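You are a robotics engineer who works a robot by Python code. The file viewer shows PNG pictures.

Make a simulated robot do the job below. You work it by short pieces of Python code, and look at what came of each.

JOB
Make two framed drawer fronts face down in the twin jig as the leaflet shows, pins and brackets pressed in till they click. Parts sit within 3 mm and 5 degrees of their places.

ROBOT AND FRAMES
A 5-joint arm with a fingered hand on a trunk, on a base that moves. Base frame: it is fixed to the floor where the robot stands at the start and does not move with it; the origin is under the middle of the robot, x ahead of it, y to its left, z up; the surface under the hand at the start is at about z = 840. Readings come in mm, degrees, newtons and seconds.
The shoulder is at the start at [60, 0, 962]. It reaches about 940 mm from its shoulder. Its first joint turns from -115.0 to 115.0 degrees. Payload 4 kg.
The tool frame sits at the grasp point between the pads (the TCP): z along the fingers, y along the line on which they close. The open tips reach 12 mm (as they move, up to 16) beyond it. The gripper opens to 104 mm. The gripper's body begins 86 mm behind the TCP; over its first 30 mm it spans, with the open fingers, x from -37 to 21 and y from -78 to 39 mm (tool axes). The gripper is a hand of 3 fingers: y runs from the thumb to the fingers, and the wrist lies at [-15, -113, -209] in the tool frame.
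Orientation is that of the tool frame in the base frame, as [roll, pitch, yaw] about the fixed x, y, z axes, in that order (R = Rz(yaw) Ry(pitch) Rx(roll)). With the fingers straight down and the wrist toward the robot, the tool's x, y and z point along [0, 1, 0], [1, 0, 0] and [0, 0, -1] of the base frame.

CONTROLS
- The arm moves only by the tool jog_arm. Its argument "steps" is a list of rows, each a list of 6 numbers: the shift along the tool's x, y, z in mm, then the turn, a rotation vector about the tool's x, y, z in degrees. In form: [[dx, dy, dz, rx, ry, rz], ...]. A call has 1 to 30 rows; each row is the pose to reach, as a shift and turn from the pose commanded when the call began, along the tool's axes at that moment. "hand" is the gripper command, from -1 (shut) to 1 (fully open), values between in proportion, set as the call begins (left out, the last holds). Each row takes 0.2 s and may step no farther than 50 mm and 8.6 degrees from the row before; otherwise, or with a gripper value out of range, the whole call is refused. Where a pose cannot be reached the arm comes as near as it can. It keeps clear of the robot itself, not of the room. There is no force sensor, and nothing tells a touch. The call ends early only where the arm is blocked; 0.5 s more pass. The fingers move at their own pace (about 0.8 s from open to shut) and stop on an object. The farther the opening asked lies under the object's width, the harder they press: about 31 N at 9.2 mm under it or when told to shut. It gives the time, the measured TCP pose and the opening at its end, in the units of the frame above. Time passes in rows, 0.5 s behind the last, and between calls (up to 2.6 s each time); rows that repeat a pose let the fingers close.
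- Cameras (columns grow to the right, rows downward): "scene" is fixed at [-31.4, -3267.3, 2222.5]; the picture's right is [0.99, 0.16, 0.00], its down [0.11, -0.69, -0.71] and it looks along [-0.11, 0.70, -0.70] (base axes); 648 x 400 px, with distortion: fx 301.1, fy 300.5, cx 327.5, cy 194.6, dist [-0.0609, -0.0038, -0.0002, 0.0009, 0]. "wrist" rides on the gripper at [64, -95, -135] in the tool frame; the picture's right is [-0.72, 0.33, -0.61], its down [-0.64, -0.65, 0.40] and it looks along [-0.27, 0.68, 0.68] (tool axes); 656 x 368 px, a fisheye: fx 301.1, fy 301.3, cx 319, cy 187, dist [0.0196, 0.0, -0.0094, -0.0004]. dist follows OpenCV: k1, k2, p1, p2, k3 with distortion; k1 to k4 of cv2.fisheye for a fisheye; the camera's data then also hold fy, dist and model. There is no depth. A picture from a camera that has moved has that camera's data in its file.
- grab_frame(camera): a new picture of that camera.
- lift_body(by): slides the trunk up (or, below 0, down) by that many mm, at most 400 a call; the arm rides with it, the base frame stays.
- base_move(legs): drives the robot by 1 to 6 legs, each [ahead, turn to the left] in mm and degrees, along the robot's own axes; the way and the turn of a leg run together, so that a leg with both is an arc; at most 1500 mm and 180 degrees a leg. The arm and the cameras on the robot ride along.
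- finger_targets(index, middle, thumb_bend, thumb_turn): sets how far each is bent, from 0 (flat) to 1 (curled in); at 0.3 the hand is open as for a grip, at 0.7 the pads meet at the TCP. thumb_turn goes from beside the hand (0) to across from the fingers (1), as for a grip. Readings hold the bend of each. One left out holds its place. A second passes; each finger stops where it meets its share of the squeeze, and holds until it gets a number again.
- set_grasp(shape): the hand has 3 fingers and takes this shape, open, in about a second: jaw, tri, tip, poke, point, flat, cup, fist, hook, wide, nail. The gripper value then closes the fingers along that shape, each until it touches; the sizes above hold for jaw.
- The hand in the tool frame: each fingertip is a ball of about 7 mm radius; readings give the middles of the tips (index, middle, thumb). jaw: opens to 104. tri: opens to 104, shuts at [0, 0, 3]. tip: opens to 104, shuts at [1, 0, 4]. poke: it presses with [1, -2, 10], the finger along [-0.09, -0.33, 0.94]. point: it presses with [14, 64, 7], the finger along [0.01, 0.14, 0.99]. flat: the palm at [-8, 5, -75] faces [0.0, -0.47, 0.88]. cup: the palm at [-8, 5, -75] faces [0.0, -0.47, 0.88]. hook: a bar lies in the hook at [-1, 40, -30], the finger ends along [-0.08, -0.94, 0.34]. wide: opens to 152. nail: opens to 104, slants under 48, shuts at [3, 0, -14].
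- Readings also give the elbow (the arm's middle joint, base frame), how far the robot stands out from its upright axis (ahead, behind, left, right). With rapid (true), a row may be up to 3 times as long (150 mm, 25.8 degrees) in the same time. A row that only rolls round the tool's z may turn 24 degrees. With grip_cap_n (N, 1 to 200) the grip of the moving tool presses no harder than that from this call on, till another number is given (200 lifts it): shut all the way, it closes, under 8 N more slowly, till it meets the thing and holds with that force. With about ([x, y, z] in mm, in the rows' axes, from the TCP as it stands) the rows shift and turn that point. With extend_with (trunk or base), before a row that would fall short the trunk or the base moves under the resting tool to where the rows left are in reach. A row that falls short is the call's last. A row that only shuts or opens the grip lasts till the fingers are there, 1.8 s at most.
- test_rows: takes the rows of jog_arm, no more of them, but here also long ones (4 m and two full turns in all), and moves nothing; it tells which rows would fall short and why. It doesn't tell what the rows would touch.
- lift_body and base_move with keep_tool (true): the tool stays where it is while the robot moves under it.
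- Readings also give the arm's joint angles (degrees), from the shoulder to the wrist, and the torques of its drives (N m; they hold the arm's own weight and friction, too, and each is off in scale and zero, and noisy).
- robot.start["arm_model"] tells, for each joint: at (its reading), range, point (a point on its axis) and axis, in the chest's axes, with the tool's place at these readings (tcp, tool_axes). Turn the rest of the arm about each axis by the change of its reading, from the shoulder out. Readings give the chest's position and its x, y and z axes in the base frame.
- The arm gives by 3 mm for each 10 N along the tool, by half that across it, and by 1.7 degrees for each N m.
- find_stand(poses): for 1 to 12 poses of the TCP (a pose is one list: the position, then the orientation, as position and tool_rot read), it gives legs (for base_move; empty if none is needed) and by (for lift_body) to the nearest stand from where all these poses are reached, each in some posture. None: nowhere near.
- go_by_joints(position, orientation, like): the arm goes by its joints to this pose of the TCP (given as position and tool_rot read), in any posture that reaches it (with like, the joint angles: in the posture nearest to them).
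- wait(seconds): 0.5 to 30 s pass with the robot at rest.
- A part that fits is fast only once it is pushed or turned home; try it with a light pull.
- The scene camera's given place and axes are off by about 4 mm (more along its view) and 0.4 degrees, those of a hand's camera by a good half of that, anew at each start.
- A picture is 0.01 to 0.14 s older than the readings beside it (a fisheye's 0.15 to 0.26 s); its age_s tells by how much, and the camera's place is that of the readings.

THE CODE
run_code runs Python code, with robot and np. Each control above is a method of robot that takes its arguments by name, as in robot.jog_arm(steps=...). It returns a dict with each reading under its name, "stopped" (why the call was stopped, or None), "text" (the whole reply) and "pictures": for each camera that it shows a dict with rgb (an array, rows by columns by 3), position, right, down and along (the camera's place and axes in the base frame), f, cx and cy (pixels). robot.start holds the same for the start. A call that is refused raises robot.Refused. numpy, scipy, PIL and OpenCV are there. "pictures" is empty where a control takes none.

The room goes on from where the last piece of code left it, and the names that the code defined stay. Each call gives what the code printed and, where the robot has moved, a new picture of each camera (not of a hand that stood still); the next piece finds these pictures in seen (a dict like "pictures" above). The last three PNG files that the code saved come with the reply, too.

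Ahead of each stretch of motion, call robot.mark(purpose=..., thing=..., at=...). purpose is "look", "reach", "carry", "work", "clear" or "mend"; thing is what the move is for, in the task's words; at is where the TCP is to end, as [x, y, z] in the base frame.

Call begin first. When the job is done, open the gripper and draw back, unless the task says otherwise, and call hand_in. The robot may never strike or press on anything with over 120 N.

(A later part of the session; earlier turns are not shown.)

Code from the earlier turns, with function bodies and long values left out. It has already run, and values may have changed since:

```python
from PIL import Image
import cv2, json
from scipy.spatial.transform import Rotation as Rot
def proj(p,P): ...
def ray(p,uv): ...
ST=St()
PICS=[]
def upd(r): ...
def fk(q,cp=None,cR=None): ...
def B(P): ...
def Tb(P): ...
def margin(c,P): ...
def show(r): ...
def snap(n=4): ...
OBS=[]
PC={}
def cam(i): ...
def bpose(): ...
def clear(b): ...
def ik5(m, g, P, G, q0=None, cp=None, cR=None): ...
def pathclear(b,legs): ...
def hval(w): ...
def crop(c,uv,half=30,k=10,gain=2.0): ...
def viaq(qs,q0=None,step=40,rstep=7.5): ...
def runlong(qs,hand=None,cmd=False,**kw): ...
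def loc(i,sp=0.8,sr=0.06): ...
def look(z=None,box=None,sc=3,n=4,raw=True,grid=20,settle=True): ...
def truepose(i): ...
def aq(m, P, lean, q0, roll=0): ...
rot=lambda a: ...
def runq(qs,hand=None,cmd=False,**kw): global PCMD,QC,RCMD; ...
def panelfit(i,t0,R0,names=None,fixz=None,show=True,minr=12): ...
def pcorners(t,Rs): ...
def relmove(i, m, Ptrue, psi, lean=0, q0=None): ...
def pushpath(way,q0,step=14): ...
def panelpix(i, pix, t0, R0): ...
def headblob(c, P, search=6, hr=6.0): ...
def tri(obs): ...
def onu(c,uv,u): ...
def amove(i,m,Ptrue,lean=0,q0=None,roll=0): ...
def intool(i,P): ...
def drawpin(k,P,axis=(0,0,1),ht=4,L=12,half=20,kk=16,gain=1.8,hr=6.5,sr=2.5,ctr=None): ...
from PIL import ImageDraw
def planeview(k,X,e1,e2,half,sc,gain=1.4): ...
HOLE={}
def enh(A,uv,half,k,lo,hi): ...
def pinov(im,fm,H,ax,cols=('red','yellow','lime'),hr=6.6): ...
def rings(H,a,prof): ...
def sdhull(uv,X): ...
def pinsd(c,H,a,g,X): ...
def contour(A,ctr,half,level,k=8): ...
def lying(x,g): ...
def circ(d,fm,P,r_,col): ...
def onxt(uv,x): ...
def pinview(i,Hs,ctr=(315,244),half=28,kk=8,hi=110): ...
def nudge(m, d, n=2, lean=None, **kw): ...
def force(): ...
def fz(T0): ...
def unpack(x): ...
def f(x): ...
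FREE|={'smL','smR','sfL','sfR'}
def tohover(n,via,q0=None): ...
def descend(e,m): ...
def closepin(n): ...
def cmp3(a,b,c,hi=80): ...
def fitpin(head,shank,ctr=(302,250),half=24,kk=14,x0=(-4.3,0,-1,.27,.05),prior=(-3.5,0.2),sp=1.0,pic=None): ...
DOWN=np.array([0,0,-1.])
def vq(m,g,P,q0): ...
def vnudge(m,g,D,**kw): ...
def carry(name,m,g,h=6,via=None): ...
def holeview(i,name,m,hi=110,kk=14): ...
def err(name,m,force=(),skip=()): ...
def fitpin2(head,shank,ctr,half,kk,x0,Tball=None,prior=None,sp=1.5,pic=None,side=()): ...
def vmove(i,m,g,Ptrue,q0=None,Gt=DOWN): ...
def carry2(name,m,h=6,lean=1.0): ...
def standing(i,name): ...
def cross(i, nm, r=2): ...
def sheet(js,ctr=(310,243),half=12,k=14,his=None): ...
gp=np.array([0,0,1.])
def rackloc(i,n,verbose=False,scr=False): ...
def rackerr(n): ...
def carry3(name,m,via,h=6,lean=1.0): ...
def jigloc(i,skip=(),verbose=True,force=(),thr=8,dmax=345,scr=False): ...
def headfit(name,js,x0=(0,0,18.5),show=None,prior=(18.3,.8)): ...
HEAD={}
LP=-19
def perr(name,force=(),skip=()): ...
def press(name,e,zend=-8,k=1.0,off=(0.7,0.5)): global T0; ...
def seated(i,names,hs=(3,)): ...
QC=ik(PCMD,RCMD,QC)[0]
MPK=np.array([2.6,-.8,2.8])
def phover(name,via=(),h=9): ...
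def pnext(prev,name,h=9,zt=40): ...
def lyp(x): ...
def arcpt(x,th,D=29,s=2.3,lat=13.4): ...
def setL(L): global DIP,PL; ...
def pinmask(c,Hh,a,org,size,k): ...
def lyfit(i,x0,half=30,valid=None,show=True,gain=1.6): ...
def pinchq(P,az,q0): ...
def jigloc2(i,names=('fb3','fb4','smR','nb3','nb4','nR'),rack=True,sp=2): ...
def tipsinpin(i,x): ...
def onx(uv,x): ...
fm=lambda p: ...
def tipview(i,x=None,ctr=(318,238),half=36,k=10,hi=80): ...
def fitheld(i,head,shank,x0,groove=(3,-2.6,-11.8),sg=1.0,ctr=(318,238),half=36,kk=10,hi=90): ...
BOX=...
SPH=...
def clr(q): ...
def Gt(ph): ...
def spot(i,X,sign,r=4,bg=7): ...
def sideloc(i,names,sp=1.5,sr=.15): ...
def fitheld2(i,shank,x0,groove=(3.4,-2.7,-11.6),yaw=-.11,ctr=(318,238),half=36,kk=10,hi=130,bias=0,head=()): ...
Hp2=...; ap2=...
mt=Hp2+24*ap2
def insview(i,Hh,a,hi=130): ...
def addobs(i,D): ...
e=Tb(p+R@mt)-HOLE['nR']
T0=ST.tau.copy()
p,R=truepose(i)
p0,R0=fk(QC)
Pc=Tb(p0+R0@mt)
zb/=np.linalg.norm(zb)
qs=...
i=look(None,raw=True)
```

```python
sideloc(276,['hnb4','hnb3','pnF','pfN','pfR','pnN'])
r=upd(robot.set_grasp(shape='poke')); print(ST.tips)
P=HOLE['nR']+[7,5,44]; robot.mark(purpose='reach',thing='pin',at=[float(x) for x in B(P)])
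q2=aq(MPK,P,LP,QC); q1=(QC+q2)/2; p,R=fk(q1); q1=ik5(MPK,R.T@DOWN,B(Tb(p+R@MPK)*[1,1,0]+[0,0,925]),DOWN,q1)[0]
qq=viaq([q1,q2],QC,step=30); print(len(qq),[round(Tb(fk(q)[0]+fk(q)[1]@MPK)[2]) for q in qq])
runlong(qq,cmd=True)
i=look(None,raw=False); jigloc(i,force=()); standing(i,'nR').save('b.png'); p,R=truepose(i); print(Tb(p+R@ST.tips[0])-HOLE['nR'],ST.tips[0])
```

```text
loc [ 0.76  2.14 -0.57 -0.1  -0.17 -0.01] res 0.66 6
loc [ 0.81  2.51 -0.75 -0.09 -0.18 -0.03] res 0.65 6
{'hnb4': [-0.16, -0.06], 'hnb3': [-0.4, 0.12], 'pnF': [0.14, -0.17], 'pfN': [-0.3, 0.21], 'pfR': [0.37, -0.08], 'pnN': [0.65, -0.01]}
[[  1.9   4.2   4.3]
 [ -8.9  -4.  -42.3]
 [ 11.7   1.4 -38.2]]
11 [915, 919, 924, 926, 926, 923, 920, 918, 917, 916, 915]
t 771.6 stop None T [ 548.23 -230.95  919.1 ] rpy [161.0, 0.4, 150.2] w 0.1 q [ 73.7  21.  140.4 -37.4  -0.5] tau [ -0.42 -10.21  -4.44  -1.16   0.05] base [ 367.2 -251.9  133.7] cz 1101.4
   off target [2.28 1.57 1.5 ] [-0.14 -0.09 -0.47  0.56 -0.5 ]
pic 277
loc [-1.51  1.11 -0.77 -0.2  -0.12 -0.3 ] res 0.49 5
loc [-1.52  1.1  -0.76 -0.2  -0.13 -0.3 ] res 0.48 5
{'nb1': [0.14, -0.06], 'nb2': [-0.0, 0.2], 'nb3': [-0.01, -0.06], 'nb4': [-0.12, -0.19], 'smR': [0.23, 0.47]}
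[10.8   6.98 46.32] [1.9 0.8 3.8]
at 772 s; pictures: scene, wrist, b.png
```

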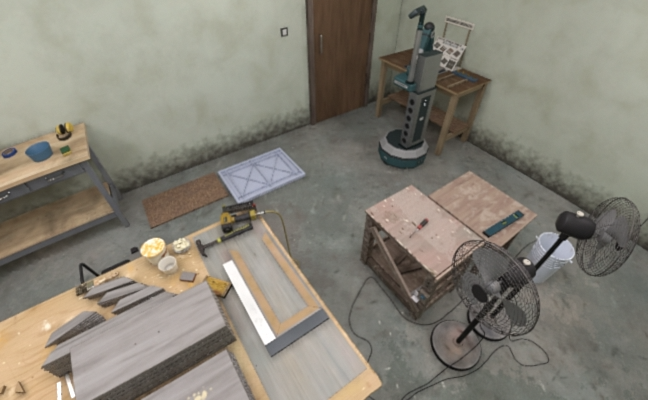

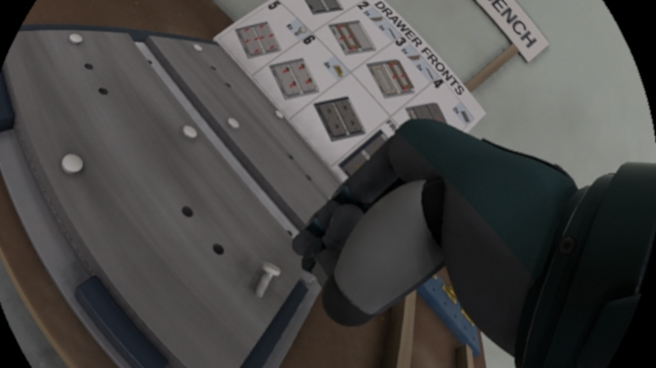

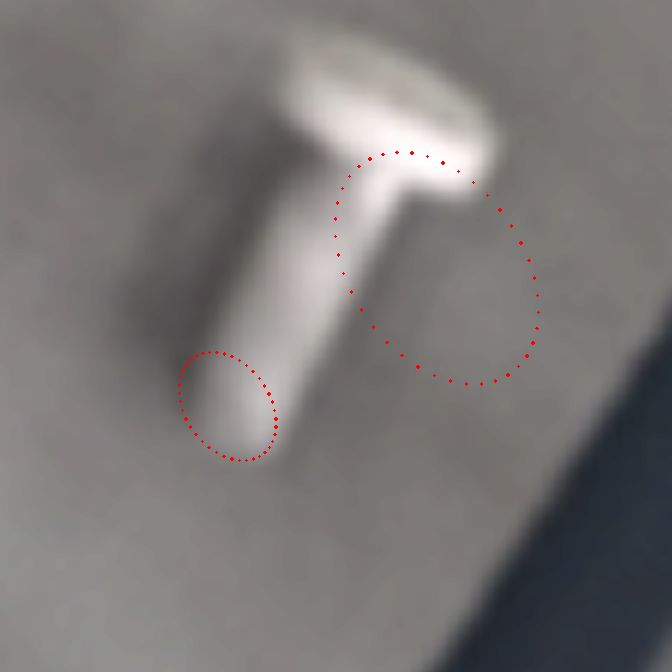

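```python
import inspect
print(HEAD)
im=Image.new('RGB',(1344,672))
for k,i in enumerate((276,277)):
    im.paste(standing(i,'nR'),(672*k,0))
im.save('a.png')
X,r=tri([(cam(276),np.array([269.5,220])),(cam(277),np.array([272,267.]))]) if False else (None,None)
```

```text
{'nN': array([ 0.2,  1.2, 18.5]), 'nF': array([ 0.04, -1.6 , 18.17]), 'nL': array([-1.2,  0. , 18.3]), 'fN': array([ 2.05, -1.15, 16.13]), 'fF': array([ 0.79, -2.1 , 15.04]), 'fL': array([ 1.2 , -2.68, 15.61])}
at 772 s; pictures: a.png
```

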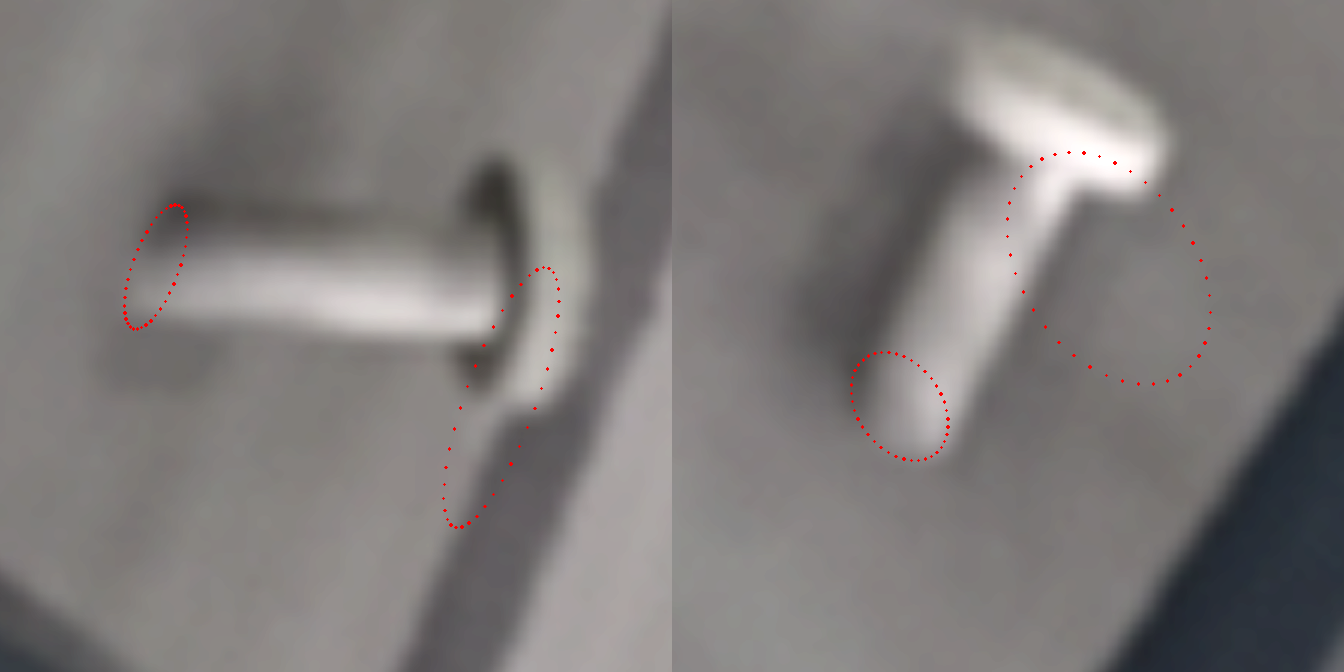

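```python
P=HOLE['nR']
def topx(i,xy):
    c=cam(i); x,y=proj(c,B(P+[0,0,10])); return np.array([x-28+(xy[0]+.5)/12,y-28+(xy[1]+.5)/12])
u1=topx(276,(562,283)); u2=topx(277,(396,82))
print(u1,u2)
X,r=tri([(cam(276),u1[None]),(cam(277),u2[None])]) if False else tri([(cam(276),u1),(cam(277),u2)]) if False else (None,None)
def tri2(obs):
    A=np.zeros((3,3));b=np.zeros(3)
    for c,uv in obs:
        d=ray(c,uv)[0]; M=np.eye(3)-np.outer(d,d); A+=M; b+=M@np.array(c['position'])
    X=np.linalg.solve(A,b); return Tb(X),[np.linalg.norm(proj(c,X)-uv).round(1) for c,uv in obs]
X,r=tri2([(cam(276),u1),(cam(277),u2)]); print(X-P,r)
h=X-P
def showpin(h,tipz=-1.5,js=(276,277)):
    im=Image.new('RGB',(672*len(js),672)); a=np.array([0,0,tipz])-h; a/=np.linalg.norm(a)
    for k,i in enumerate(js):
        c=cam(i); t,fm=crop(c,proj(c,B(P+[0,0,10])),28,12,1.8); d=ImageDraw.Draw(t)
        for x in fm(proj(c,rings(B(P+h),B(a),[(6.65,0),(6.65,3),(2.9,10),(2.9,17)]))): d.ellipse([x[0]-1.2,x[1]-1.2,x[0]+1.2,x[1]+1.2],fill='red')
        for x in fm(proj(c,rings(B(P),DOWN,[(3.25,0)]))): d.ellipse([x[0]-1.2,x[1]-1.2,x[0]+1.2,x[1]+1.2],fill='cyan')
        im.paste(t,(672*k,0))
    im.save('a.png'); print('tilt',np.degrees(np.arccos(-a[2])),'len',np.linalg.norm(h))
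showpin(h,0)
```

```text
[267.81 219.05] [271.82 265.99]
[ 8.93  8.03 17.37] [np.float64(0.6), np.float64(0.6)]
tilt 34.66848433995043 len 21.116184162068226
at 772 s; pictures: a.png
```

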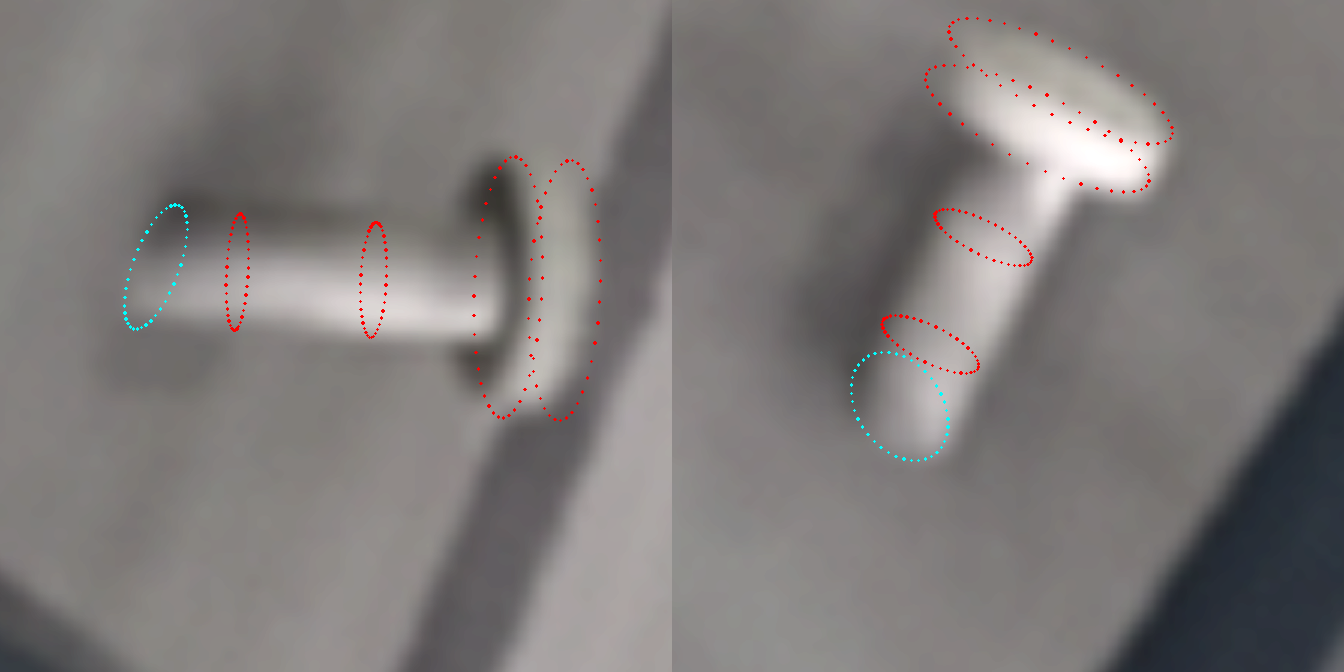

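```python
p,R=truepose(277); e=Tb(p+R@ST.tips[0])-HOLE['nR']; print(e)
dr=np.array([0.76,0.65]); T0=ST.tau.copy(); m=ST.tips[0].copy()
path=[(41,25),(33,31),(28.5,31.5),(25.3,30.5),(24.5,25),(24,18),(23.3,11),(22.3,5),(21,1.5)]
D=[np.r_[dr*r*np.sin(np.radians(t)),r*np.cos(np.radians(t))]-e for r,t in path]
print(np.array(D)+e)
robot.mark(purpose='work',thing='pin',at=[float(x) for x in B(HOLE['nR']+[0,0,21])])
nudge(m,D,lean=LP); print(fz(T0))
i,e=perr('nR')
standing(i,'nR').save('a.png')
```

```text
[10.8   6.98 46.32]
[[13.17 11.26 37.16]
 [12.92 11.05 28.29]
 [11.32  9.68 24.3 ]
 [ 9.76  8.35 21.8 ]
 [ 7.87  6.73 22.2 ]
 [ 5.64  4.82 22.83]
 [ 3.38  2.89 22.87]
 [ 1.48  1.26 22.22]
 [ 0.42  0.36 20.99]]
t 774.2 stop None T [ 538.89 -238.61  896.  ] rpy [161.0, 0.3, 149.7] w 0.1 q [ 74.2  24.8 142.2 -43.   -0.4] tau [-0.83 -8.84 -2.51 -0.5   0.05] base [ 367.2 -251.9  133.7] cz 1101.4
   off target [1.7  0.76 2.95] [-0.07 -0.49 -0.27  0.77 -0.4 ]
[2.6 0.1 1.2]
pic 278
loc [ 0.55  0.14 -0.11  0.02  0.01  0.  ] res 0.09 4
loc [ 0.55  0.13 -0.11  0.02  0.01  0.  ] res 0.09 4
{'nb1': [-0.01, -0.02], 'nb2': [0.01, -0.01], 'nb3': [-0.03, 0.06], 'nb4': [0.03, -0.04]}
ball [ 1.8   0.14 21.96] head None tip [2.2 1.2 3.4] lean -18.9
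at 775 s; pictures: scene, wrist, a.png
```

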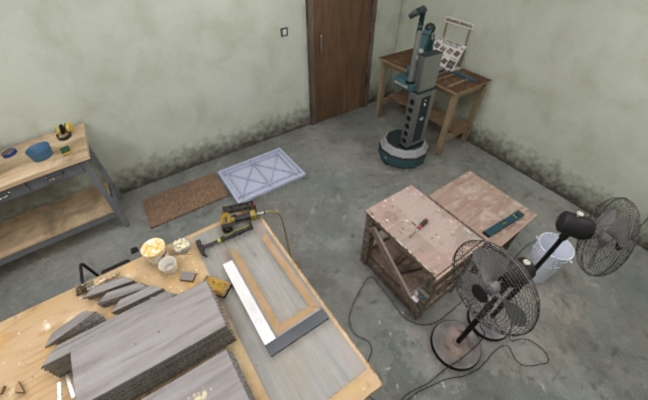

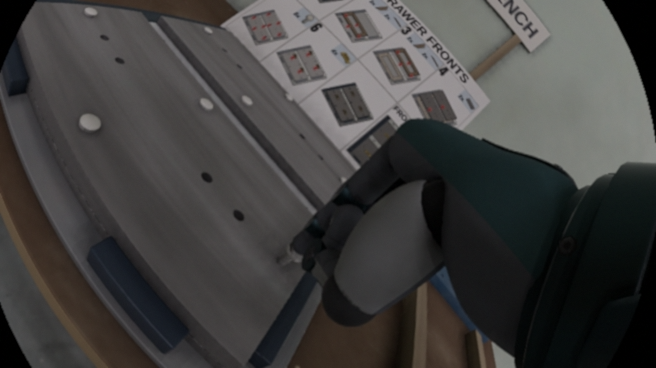

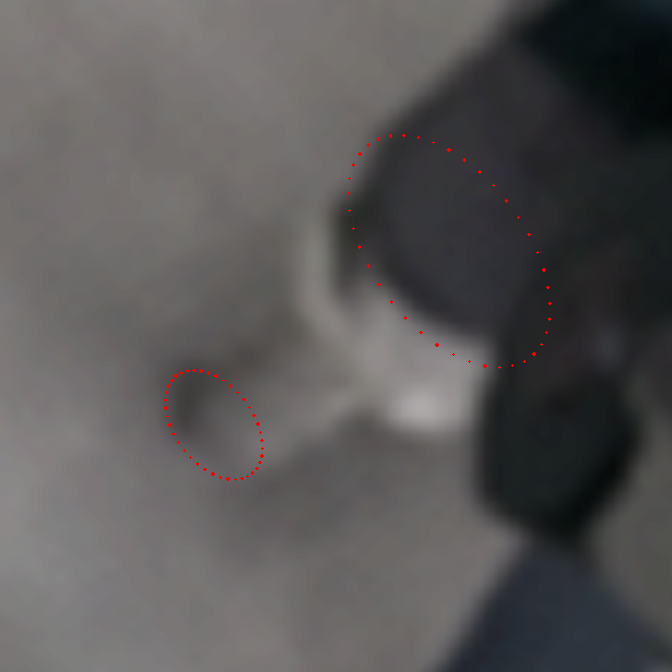

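```python
D=[np.array(x)-e for x in [(0.8,0,18),(0.2,0,14),(-.3,-.3,10),(-.7,-.6,6),(-1.2,-.9,2),(-1.6,-1.2,-2),(-2,-1.5,-6)]]
robot.mark(purpose='work',thing='pin',at=[float(x) for x in B(HOLE['nR']+[0,0,10])])
nudge(m,D,lean=LP); print(fz(T0))
i,e=perr('nR'); seated(i,['nR'])
```

```text
t 776.7 stop None T [ 534.66 -239.25  877.4 ] rpy [159.8, 0.2, 149.6] w 0.1 q [ 74.2  29.2 142.4 -48.7  -0.2] tau [-0.24  1.07  4.72  3.88 -0.33] base [ 367.2 -251.9  133.7] cz 1101.2
   off target [ 1.75  1.55 12.27] [-0.14 -1.75  0.26  0.39 -0.2 ]
[ 5.6  2.6 22.2]
pic 279
loc [-1.02  1.05  0.37 -0.18 -0.05  0.03] res 0.26 5
loc [-0.93  1.08  0.36 -0.19 -0.04  0.05] res 0.24 6
{'fb3': [0.4, -0.1], 'fb4': [0.19, 0.13], 'nb1': [0.02, 0.01], 'nb2': [0.12, 0.03], 'nb3': [0.03, 0.09], 'nb4': [-0.18, -0.13]}
ball [ 1.18 -0.43  4.  ] head None tip [2.4 1.7 4.3] lean -20.2
at 777 s; pictures: scene, wrist, a.png
```

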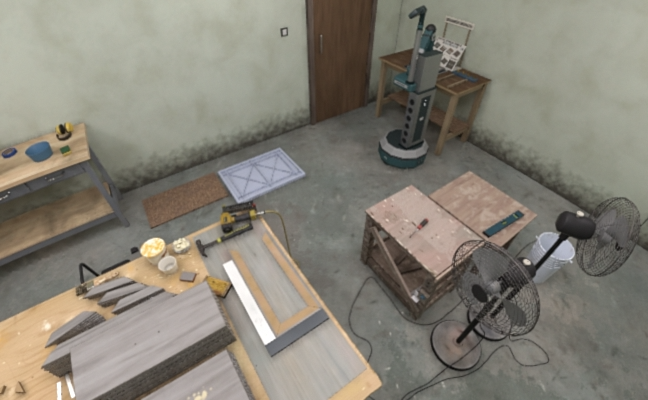

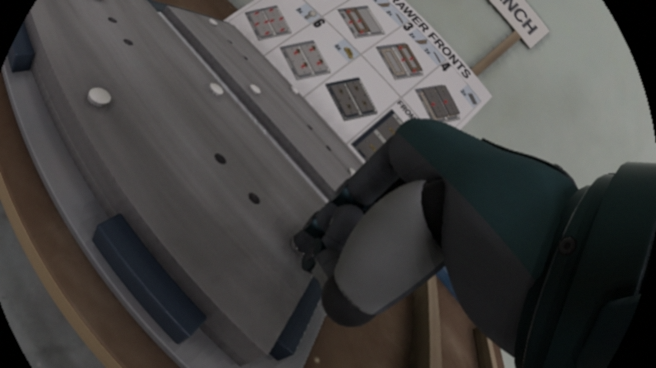

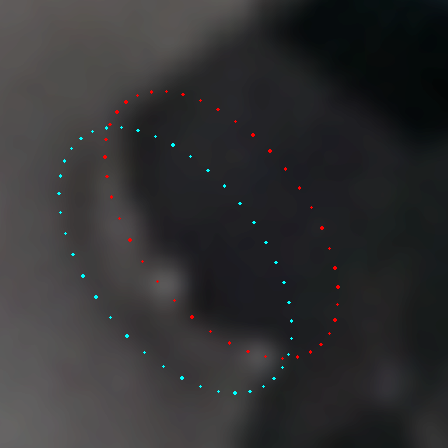

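```python
FREE.discard('nR') if hasattr(FREE,'discard') else None
print(FREE)
Pb=B([864.5,-448,870])
for i in range(180,280):
    c=cam(i); out=[]
    for v in (-378,-448,-518,-588):
        X=B([864.5,v,865]); mg=margin(c,X[None])[0]
        out.append((round(np.linalg.norm(X-c['position'])) if mg>8 else None))
    if any(o for o in out): print(i,out,i in PC)
```

```text
{'nb3', 'fb1', 'sfR', 'nb4', 'fb4', 'nb2', 'fb2', 'smR', 'smL', 'fb3', 'nb1', 'sfL'}
180 [204, 196, None, None] True
181 [204, 196, None, None] True
182 [205, 197, None, None] True
183 [203, 195, None, None] True
184 [208, 201, None, None] True
185 [227, 221, 235, None] False
192 [210, 213, None, None] True
193 [200, 203, None, None] True
194 [200, 204, None, None] True
195 [199, 202, None, None] True
196 [199, 202, None, None] True
197 [205, 208, None, None] True
198 [222, 225, None, None] False
206 [209, None, None, None] True
207 [200, None, None, None] True
208 [200, None, None, None] True
209 [199, None, None, None] True
210 [206, None, None, None] True
211 [223, 236, None, None] False
218 [215, None, None, None] True
222 [228, None, None, None] False
255 [425, None, None, None] True
256 [391, None, None, None] True
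257 [406, None, None, None] True
258 [391, 410, 439, 477] True
259 [387, 406, 435, 473] True
260 [386, 405, 434, 472] True
261 [391, 409, 438, 475] False
262 [396, 415, 444, 482] True
263 [381, 402, 433, 472] True
264 [379, 400, 431, 470] True
265 [376, 399, 432, 474] True
266 [395, None, None, None] True
267 [376, None, None, None] True
268 [374, 399, None, None] True
269 [373, 398, None, None] True
270 [379, None, None, None] False
271 [379, None, None, None] False
275 [495, None, None, None] True
at 777 s; pictures: none, as the robot has not moved
```

```python
def bview(js,P,half=45,k=7,gain=1.8,cols=2):
    W=int(2*half*k); rows=(len(js)+cols-1)//cols; im=Image.new('RGB',(W*cols,W*rows))
    for n,i in enumerate(js):
        c=cam(i); t,fm=crop(c,proj(c,B(P)),half,k,gain); im.paste(t,(W*(n%cols),W*(n//cols)))
    return im
bview([180,193,207,185],[864.5,-378,868],half=48,k=6).save('a.png')
bview([180,193,185,258],[864.5,-448,868],half=48,k=6).save('b.png')
Image.fromarray(np.clip(PICS[185]['rgb']*1.6,0,255).astype(np.uint8)).resize((1312,736),Image.LANCZOS).save('c.png')
```

```text
at 777 s; pictures: a.png, b.png, c.png
```

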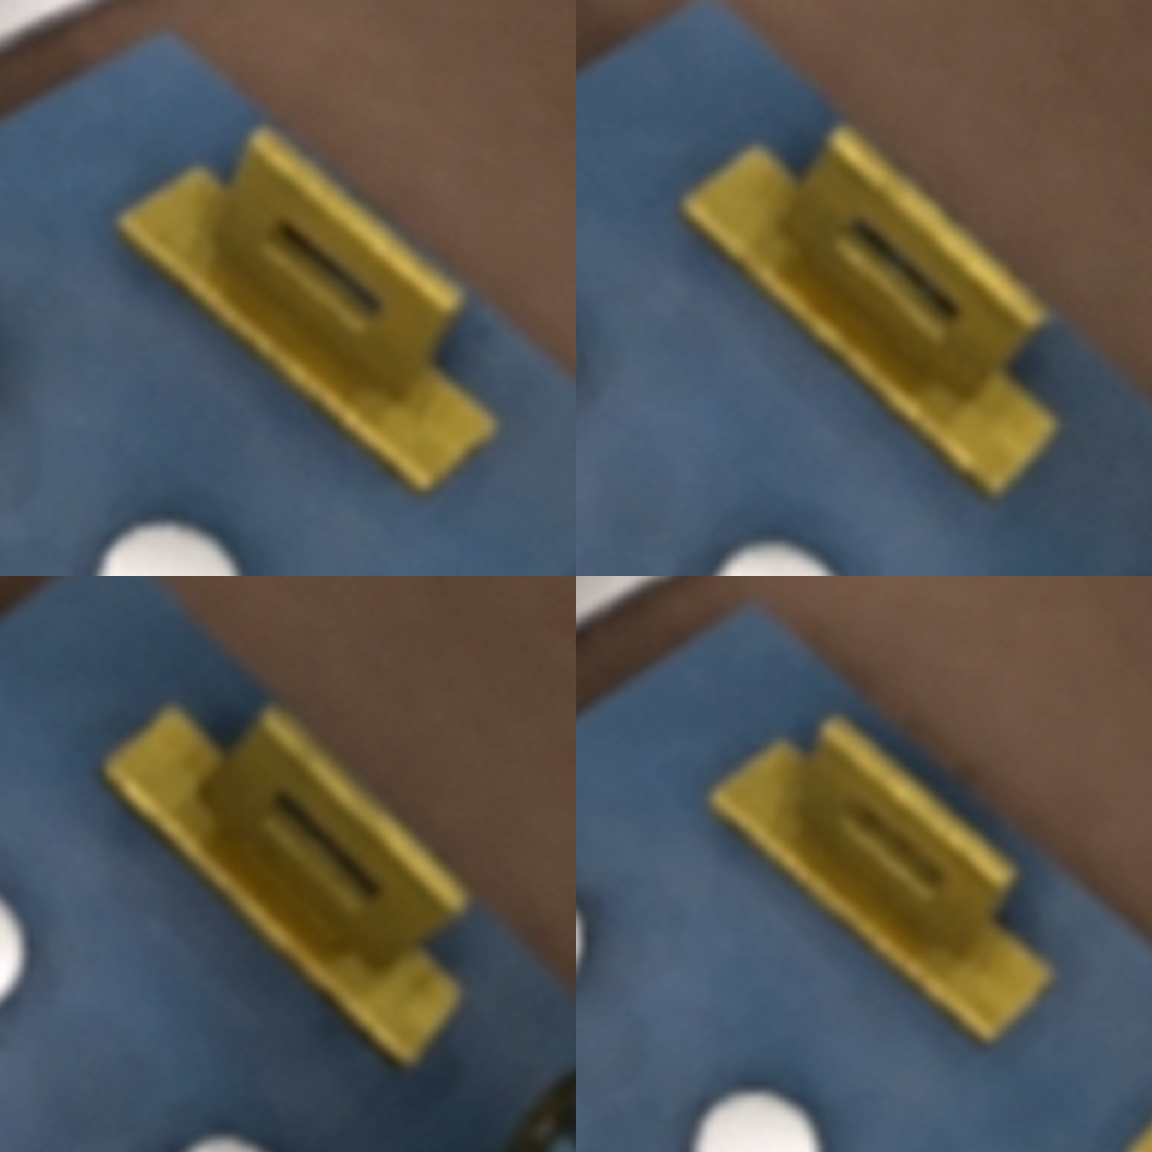

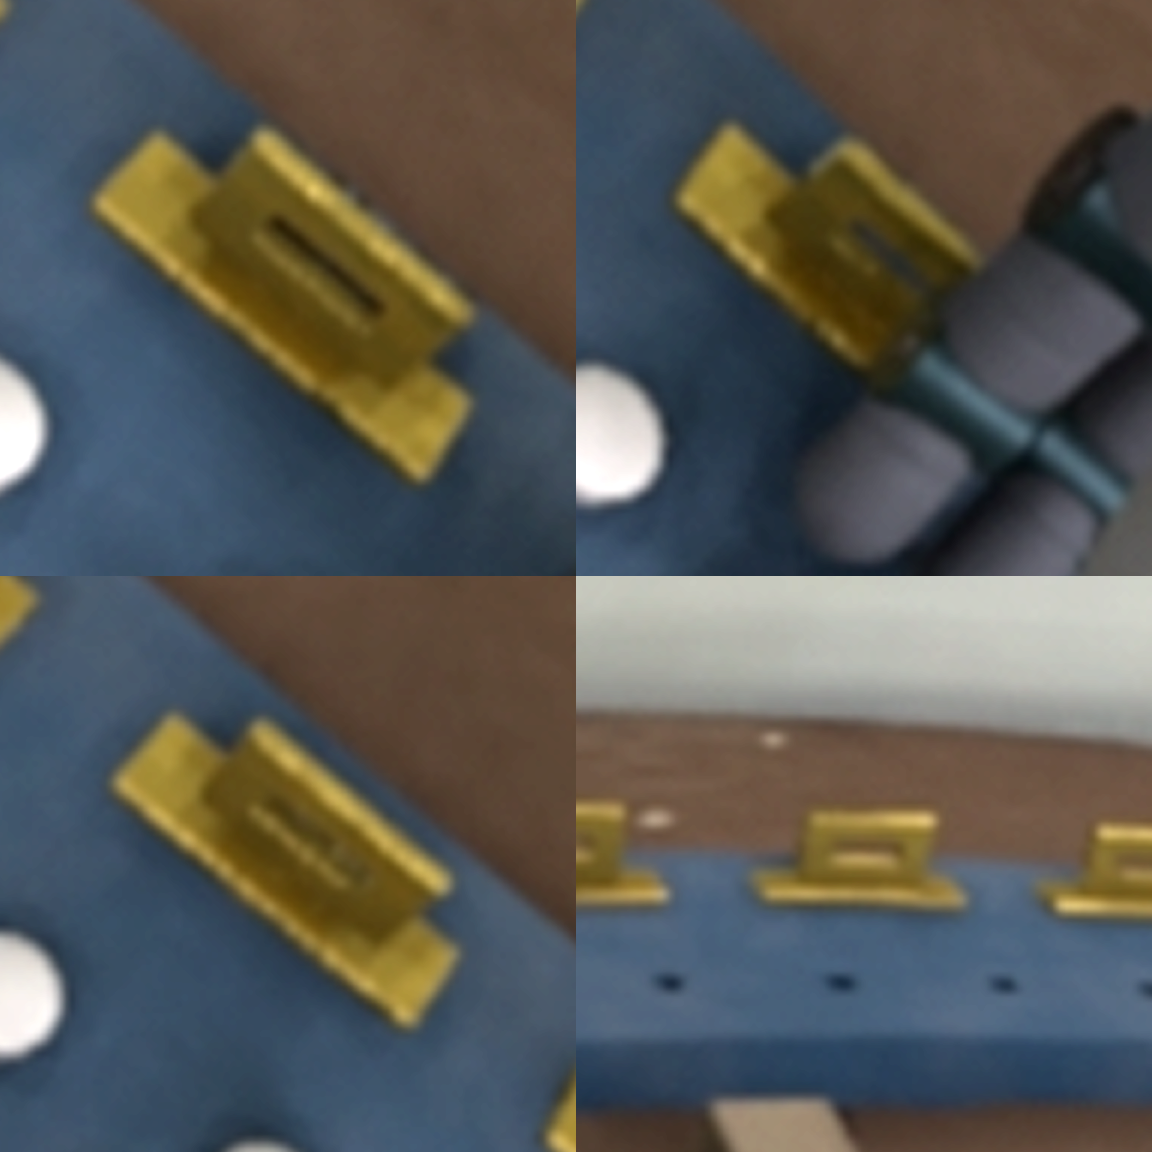

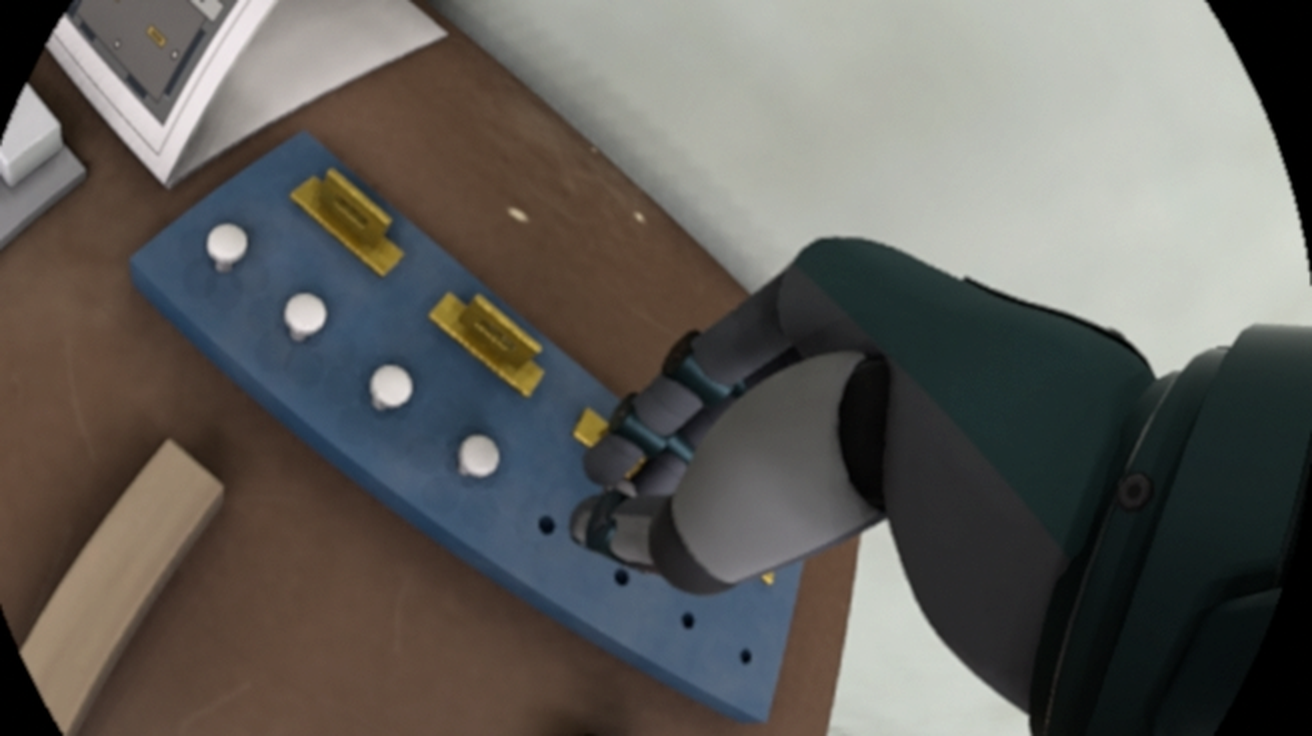

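```python
from scipy.optimize import least_squares
def boxp(x0,x1,y0,y1,z0,z1,n=3):
    return np.array([[x,y,z] for x in (x0,x1) for y in np.linspace(y0,y1,n) for z in (z0,z1)],float)
def brparts(S):
    W,L,t,tw,tl,H,off=S
    return [boxp(-W/2,W/2,-L/2,L/2,0,t),boxp(off-tw/2,off+tw/2,-tl/2,tl/2,t,H)]
def yel(i):
    A=PICS[i]['rgb'].astype(np.float32); A=(A/255)**1.0
    return ((A[...,0]+A[...,1])/2-A[...,2])*255
def yedges(i,uv,half=45,thr=None):
    Y=yel(i); k=4; M=np.array([[1/k,0,uv[0]-half],[0,1/k,uv[1]-half]])
    Z=cv2.warpAffine(Y,M,(2*half*k,2*half*k),flags=cv2.INTER_CUBIC|cv2.WARP_INVERSE_MAP)
    thr=thr or 25
    n,lab=cv2.connectedComponents((Z>thr).astype(np.uint8)); 
    ys,xs=np.nonzero(lab>0); j=np.argmin((ys-half*k)**2+(xs-half*k)**2); L=lab[ys[j],xs[j]]
    cs,_=cv2.findContours((lab==L).astype(np.uint8),cv2.RETR_EXTERNAL,cv2.CHAIN_APPROX_NONE); C=max(cs,key=len)[:,0,:].astype(float)[::4]/k+[uv[0]-half,uv[1]-half]
    # refine along the normal to the strongest gradient
    T=np.roll(C,-2,0)-np.roll(C,2,0); N=np.c_[T[:,1],-T[:,0]]; N/=np.linalg.norm(N,axis=1)[:,None]+1e-9
    s=np.arange(-2.5,2.6,.25); G=cv2.GaussianBlur(Y,(0,0),.6); out=[]
    for c_,n_ in zip(C,N):
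        pr=cv2.remap(G,(c_[0]+s*n_[0])[None].astype(np.float32),(c_[1]+s*n_[1])[None].astype(np.float32),cv2.INTER_CUBIC)[0]
        g=np.abs(np.gradient(pr)); w=np.clip(g-g.max()*.6,0,None); out.append(c_+n_*(s@w/(w.sum()+1e-9)))
    return np.array(out)
def brworld(S,pose):
    R=Rot.from_rotvec(np.radians(pose[3:6])).as_matrix()
    return [B(P@R.T+pose[:3]) for P in brparts(S)]
def brres(c,W,E): return np.min([sdhull(proj(c,P),E) for P in W],axis=0)
print(B(np.array([[1.,0,0],[0,1,0]])))
js0=[180,184,193,197,207,210,218,258,262]; js1=[180,184,258,262]
ED={}
for b,(v,js) in enumerate([(-378,js0),(-448,js1),(-518,[258,262,264]),(-588,[258,262,264])]):
    for j in js: ED[(b,j)]=yedges(j,proj(cam(j),B([864.5,v,868])))
def f(x):
    S=x[:7]; out=[]
    for (b,j),E in ED.items():
        ps=np.r_[x[7+3*b:9+3*b],858.5,0,0,x[9+3*b]]; out.append(brres(cam(j),brworld(S,ps),E))
    return np.concatenate(out)
x0=np.r_[16,46,4,4,28,22,0,864.5,-378,0,864.5,-448,0,864.5,-518,0,864.5,-588,0]
r=least_squares(f,x0,loss='cauchy',f_scale=.5); print(r.x[:7],r.x[7:].reshape(4,3),np.median(np.abs(r.fun)))
```

```text
[[ 0.72  0.69  0.  ]
 [-0.69  0.72  0.  ]]
[13.36 47.83  2.14  0.15 30.04 20.87 -0.93] [[ 869.68 -379.69    0.11]
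 [ 869.77 -449.77    0.23]
 [ 870.02 -520.05    0.7 ]
 [ 870.49 -590.59   -1.18]] 0.14457043308651052
at 777 s; pictures: none, as the robot has not moved
```

```python
def drawbr(d,fm,c,W,col='red'):
    for P in W:
        P=P.reshape(2,-1,2,3); n=P.shape[1]
        segs=[]
        for a in (0,1):
            for z in (0,1): segs.append((P[a,0,z],P[a,-1,z]))
        for y in (0,n-1):
            for z in (0,1): segs.append((P[0,y,z],P[1,y,z]))
            for a in (0,1): segs.append((P[a,y,0],P[a,y,1]))
        for A_,B_ in segs:
            L=np.linalg.norm(A_-B_)
            for x in fm(proj(c,np.linspace(A_,B_,int(L/1.0)+2))): d.ellipse([x[0]-1,x[1]-1,x[0]+1,x[1]+1],fill=col)
def f2(x): return f(np.r_[x[:3],x[3],x[4],x[5],0,x[6:]])
for tw in (3,4):
    g=lambda x:f(np.r_[x[:3],tw,x[3],x[4],0,x[5:]])
    r=least_squares(g,np.r_[14,48,3,30,21,r.x[-12:]],loss='cauchy',f_scale=.5); print(tw,r.x[:5],r.x[5:].reshape(4,3),r.cost)
    if tw==3: S3=np.r_[r.x[:3],tw,r.x[3],r.x[4],0]; PS3=r.x[5:].reshape(4,3).copy()
im=Image.new('RGB',(1400,1400))
for n,(b,j) in enumerate([(0,180),(0,207),(1,184),(1,258)]):
    c=cam(j); hf=44 if j<250 else 22; t,fm=crop(c,proj(c,B([PS3[b,0],PS3[b,1],867])),hf,700/2/hf,1.8); d=ImageDraw.Draw(t)
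    drawbr(d,fm,c,brworld(S3,np.r_[PS3[b,:2],858.5,0,0,PS3[b,2]])); im.paste(t,(700*(n%2),700*(n//2)))
im.save('a.png')
```

```text
3 [12.55 47.56  2.9  29.55 19.06] [[ 869.25 -379.71    0.09]
 [ 869.34 -449.72    0.21]
 [ 869.97 -520.4     2.58]
 [ 870.41 -591.14    2.04]] 98.19749525299784
4 [12.58 47.57  2.87 29.45 18.56] [[ 869.27 -379.71    0.08]
 [ 869.36 -449.71    0.21]
 [ 870.07 -520.51    3.53]
 [ 870.52 -591.26    3.37]] 108.9531749837356
at 777 s; pictures: a.png
```

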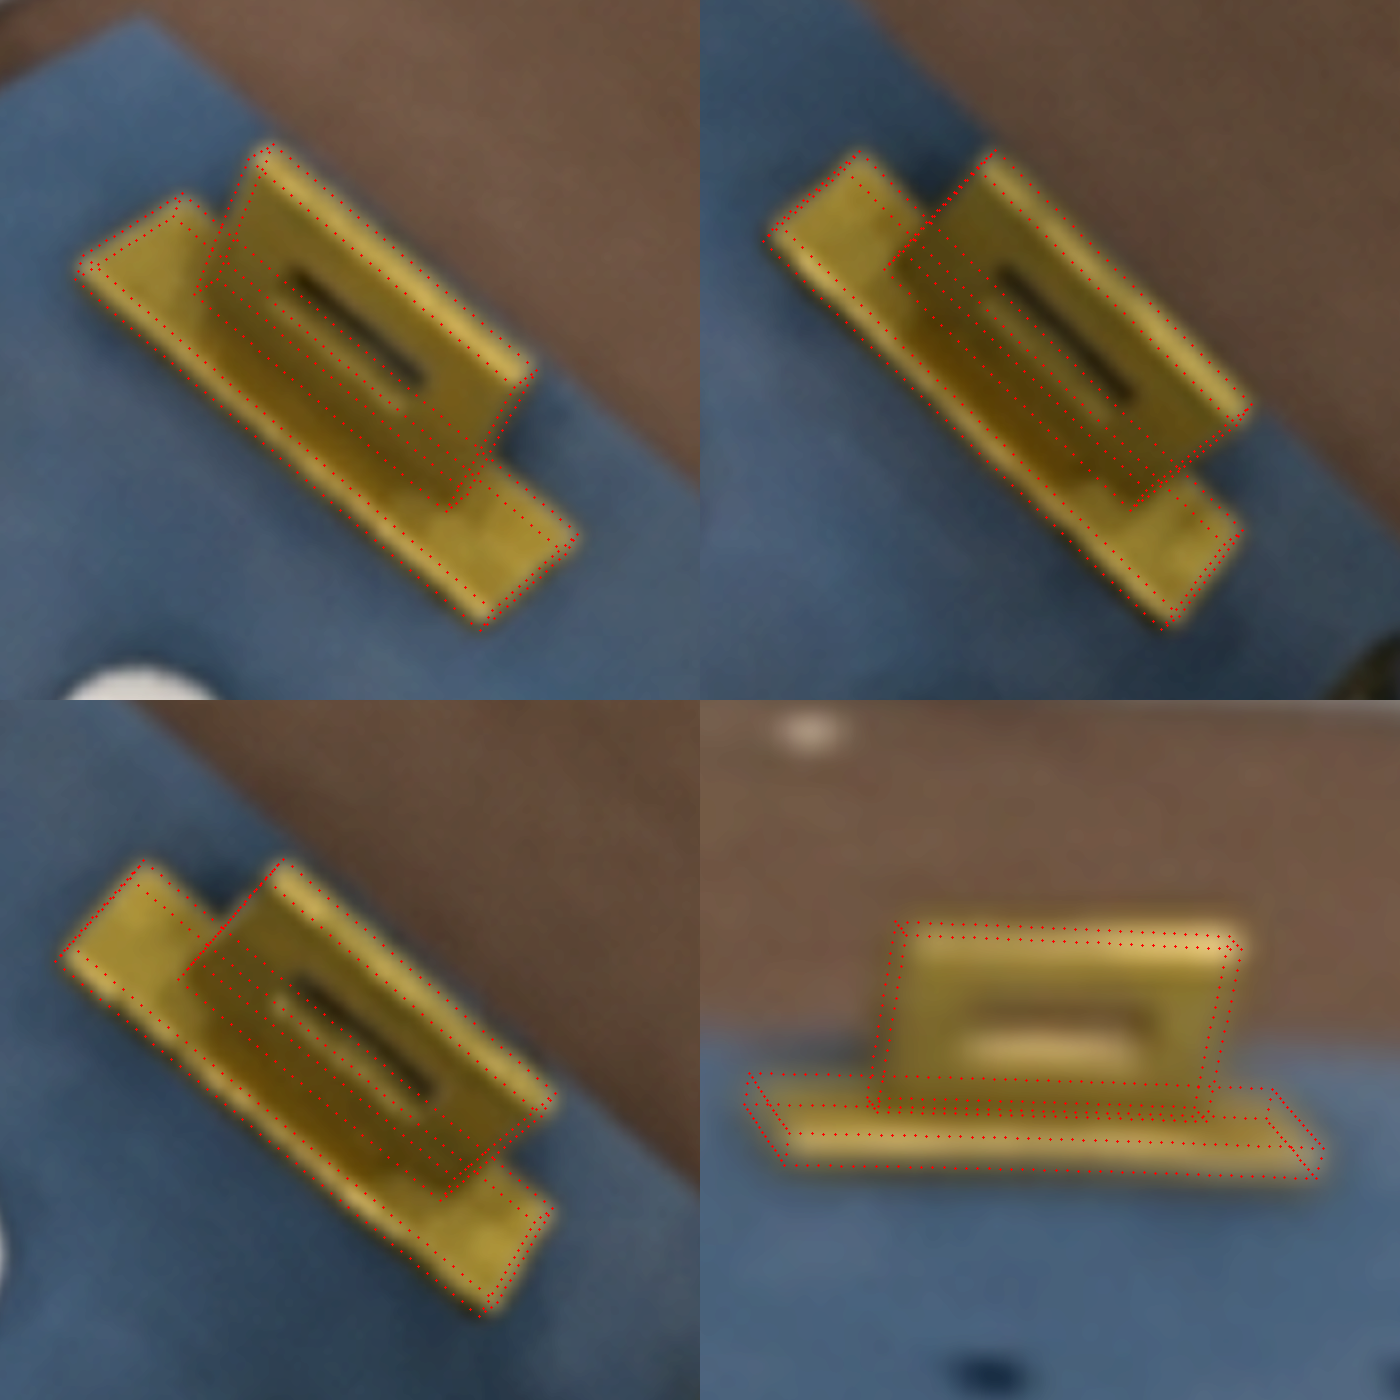

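```python
print(PICS[180].keys())
for i in list(range(176,226)):
    p=PICS[i]
    if 'tips' in p: print(i,np.array(p['tips']).ravel(),p.get('w'))
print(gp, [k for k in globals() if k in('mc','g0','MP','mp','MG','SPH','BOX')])
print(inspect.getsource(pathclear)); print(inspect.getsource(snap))
for d in (-260,-200,200,400): print(d,pathclear(bpose(),[[d,0]]))
print(SPH,BOX)
```

```text
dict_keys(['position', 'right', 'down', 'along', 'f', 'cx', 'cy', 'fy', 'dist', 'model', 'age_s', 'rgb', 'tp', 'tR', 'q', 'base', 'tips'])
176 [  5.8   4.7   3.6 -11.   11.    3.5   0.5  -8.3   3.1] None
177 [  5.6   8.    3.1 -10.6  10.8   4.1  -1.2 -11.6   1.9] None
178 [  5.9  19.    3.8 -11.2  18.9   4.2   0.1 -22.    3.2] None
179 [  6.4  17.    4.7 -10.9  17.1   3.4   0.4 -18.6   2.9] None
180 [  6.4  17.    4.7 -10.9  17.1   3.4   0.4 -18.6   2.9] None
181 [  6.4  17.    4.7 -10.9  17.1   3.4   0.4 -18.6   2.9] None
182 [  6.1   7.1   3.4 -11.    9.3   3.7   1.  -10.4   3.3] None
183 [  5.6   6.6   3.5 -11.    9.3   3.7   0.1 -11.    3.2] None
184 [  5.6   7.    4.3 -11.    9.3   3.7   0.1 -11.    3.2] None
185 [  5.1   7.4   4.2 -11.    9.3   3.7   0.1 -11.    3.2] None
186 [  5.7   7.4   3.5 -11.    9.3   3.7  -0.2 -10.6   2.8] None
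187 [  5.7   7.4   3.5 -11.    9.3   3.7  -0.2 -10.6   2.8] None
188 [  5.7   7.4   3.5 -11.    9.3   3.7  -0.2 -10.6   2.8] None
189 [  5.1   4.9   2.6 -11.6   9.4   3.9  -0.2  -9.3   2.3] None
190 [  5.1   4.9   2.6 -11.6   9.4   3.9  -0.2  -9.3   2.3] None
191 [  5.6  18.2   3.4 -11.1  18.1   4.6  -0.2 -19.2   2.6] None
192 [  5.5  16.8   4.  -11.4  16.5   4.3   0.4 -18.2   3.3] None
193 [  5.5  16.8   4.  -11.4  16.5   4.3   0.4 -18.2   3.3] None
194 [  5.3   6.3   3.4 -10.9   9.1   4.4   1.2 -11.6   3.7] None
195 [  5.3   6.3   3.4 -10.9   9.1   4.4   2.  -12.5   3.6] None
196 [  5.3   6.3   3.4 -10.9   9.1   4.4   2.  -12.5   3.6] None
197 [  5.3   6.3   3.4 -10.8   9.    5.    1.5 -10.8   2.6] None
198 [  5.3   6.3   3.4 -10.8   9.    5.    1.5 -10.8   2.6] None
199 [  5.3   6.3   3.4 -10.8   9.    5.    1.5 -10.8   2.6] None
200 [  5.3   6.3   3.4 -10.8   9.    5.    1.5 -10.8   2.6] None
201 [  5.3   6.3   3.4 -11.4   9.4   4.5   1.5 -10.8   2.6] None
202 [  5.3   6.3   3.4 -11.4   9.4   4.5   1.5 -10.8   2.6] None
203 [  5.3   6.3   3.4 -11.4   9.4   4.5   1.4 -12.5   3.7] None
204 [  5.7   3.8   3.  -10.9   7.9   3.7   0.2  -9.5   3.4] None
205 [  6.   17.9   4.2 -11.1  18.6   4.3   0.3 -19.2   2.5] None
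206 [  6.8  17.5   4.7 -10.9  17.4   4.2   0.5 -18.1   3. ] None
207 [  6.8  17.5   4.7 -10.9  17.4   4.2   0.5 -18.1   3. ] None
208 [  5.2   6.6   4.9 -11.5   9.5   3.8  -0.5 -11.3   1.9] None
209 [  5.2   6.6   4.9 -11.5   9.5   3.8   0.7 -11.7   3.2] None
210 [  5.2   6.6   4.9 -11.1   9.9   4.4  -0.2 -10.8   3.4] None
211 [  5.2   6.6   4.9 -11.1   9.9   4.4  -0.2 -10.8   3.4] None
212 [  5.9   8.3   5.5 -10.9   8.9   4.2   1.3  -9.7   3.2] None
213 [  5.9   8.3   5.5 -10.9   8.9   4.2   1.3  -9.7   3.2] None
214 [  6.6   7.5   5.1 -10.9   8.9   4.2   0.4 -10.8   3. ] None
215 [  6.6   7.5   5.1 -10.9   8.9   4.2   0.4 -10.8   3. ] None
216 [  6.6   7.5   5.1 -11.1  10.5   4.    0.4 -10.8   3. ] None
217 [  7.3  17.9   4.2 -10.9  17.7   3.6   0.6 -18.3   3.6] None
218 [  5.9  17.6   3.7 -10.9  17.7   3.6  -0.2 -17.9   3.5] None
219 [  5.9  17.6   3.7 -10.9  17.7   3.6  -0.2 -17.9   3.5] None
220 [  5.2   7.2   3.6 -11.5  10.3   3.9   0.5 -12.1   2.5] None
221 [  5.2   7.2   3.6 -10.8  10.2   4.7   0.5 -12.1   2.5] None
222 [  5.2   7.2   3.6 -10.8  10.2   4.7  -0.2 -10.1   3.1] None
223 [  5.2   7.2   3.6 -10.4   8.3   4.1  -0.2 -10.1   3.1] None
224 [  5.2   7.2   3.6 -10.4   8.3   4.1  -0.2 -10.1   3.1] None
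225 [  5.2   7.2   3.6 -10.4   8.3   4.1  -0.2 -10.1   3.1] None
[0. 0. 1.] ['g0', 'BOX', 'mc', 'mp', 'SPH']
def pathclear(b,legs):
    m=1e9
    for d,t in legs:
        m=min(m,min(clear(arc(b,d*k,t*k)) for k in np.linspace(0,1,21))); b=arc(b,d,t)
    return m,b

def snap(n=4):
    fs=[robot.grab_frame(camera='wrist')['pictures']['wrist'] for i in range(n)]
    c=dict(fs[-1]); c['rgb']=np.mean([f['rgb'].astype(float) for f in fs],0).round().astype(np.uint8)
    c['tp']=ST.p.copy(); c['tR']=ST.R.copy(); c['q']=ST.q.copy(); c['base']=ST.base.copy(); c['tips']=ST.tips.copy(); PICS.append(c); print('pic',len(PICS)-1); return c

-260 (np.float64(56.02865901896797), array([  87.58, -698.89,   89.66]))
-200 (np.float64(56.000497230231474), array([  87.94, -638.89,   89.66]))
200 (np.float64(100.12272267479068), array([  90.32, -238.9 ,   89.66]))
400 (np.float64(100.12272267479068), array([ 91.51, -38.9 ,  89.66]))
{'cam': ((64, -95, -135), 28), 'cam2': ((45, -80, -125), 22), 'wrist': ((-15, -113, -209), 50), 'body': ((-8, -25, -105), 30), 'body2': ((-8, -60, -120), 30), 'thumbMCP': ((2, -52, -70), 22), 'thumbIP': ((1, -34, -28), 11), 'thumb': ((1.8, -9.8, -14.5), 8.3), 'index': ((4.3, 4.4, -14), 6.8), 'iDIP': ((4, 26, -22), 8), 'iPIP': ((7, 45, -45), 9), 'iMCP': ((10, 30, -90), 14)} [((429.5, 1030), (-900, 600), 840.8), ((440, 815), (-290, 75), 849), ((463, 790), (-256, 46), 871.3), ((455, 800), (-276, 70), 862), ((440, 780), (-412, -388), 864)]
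at 777 s; pictures: none, as the robot has not moved
```

```python
print(bpose(), ST.base, Tb(ST.cp))
def shoulder():
    am=robot.start['arm_model']; return am
am=robot.start['arm_model']; print(am if len(str(am))<1500 else str(am)[:1500])
for v in (-440,-480,-520,-560,-600,-650,-700): print(v,clear(np.array([88,v,89.7])))
```

```text
[  89.13 -438.9    89.66] [ 367.3 -251.9  133.7] [  89.13 -438.9  1101.9 ]
{'at': [0.74, 0.71, 0.0, 106.97, 0.0, 35.32, -0.61], 'range': [[-112.0, 112.0], [-18.0, 155.0], [0.0, 0.0], [2.0, 147.0], [0.0, 0.0], [-115.0, 115.0], [-172.0, 172.0]], 'point': [[60.0, -0.1, -99.9], [60.0, -0.1, 0.1], [61.2, -0.1, 101.9], [101.6, -0.6, 338.9], [221.0, -2.2, 340.1], [450.8, -5.1, 266.8], [492.9, -5.7, 210.9]], 'axis': [[0.0, 0.0001, -1.0], [0.0129, 0.9999, 0.0001], [0.0, 0.0, 0.0], [0.0129, 0.9999, 0.0001], [0.0, 0.0, 0.0], [0.0129, 0.9999, 0.0001], [0.6018, -0.0077, -0.7986]], 'slides': [False, False, False, False, False, False, False], 'tcp': [564.3, 8.1, 57.5], 'tool_axes': [[0.0044, 1.0, -0.0063], [1.0, -0.0044, 0.0], [-0.0001, -0.0063, -1.0]]}
-440 100.64270766063726
-480 84.39493174258376
-520 71.52232641702028
-560 62.36065712170176
-600 57.17619967842472
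-650 56.0
-700 56.0
at 777 s; pictures: none, as the robot has not moved
```

```python
m=MPK; P=HOLE['nR']
robot.mark(purpose='clear',thing='pin',at=[float(x) for x in B([590,-275,940])])
q1=aq(m,P+[-1,-1,22],LP,QC); q2=aq(m,P+[14,-10,52],-13,q1); q3=aq(m,np.array([590,-275,938.]),-5,q2)
runlong(viaq([q1,q2,q3],QC,step=34),cmd=True)
i=look(None,raw=False,n=4); jigloc(i); seated(i,['nR','nN','nF'])
r=upd(robot.set_grasp(shape='jaw')); show(r); print(ST.tips)
```

```text
t 779.0 stop None T [ 592.66 -276.08  941.9 ] rpy [175.3, 0.4, 144.2] w 0.1 q [ 79.9  19.2 125.6  -6.4  -0.6] tau [ -0.25 -11.2   -5.74  -0.97   0.  ] base [ 367.3 -251.9  133.7] cz 1101.5
   off target [1.89 1.85 0.98] [-0.03 -0.18 -0.4   0.94 -0.6 ]
pic 280
loc [ 0.38  0.89  0.35 -0.17  0.08 -0.1 ] res 0.23 6
loc [ 0.38  0.9   0.35 -0.17  0.08 -0.1 ] res 0.23 6
{'fb3': [0.09, 0.01], 'fb4': [0.06, 0.06], 'nb2': [0.15, -0.03], 'nb3': [-0.06, -0.07], 'nb4': [-0.09, -0.08], 'smR': [0.07, 0.2]}
t 780.4 stop None T [ 592.73 -276.29  941.7 ] rpy [175.3, 0.4, 144.2] w 93.8 q [ 79.9  19.2 125.6  -6.6  -0.6] tau [ -0.5  -11.82  -6.    -0.99   0.07] base [ 367.2 -251.9  133.7] cz 1101.5
[[  5.1  55.    4.1]
 [-10.8  51.4   4.2]
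 [ -0.4 -56.2   3. ]]
at 781 s; pictures: scene, wrist, a.png
```

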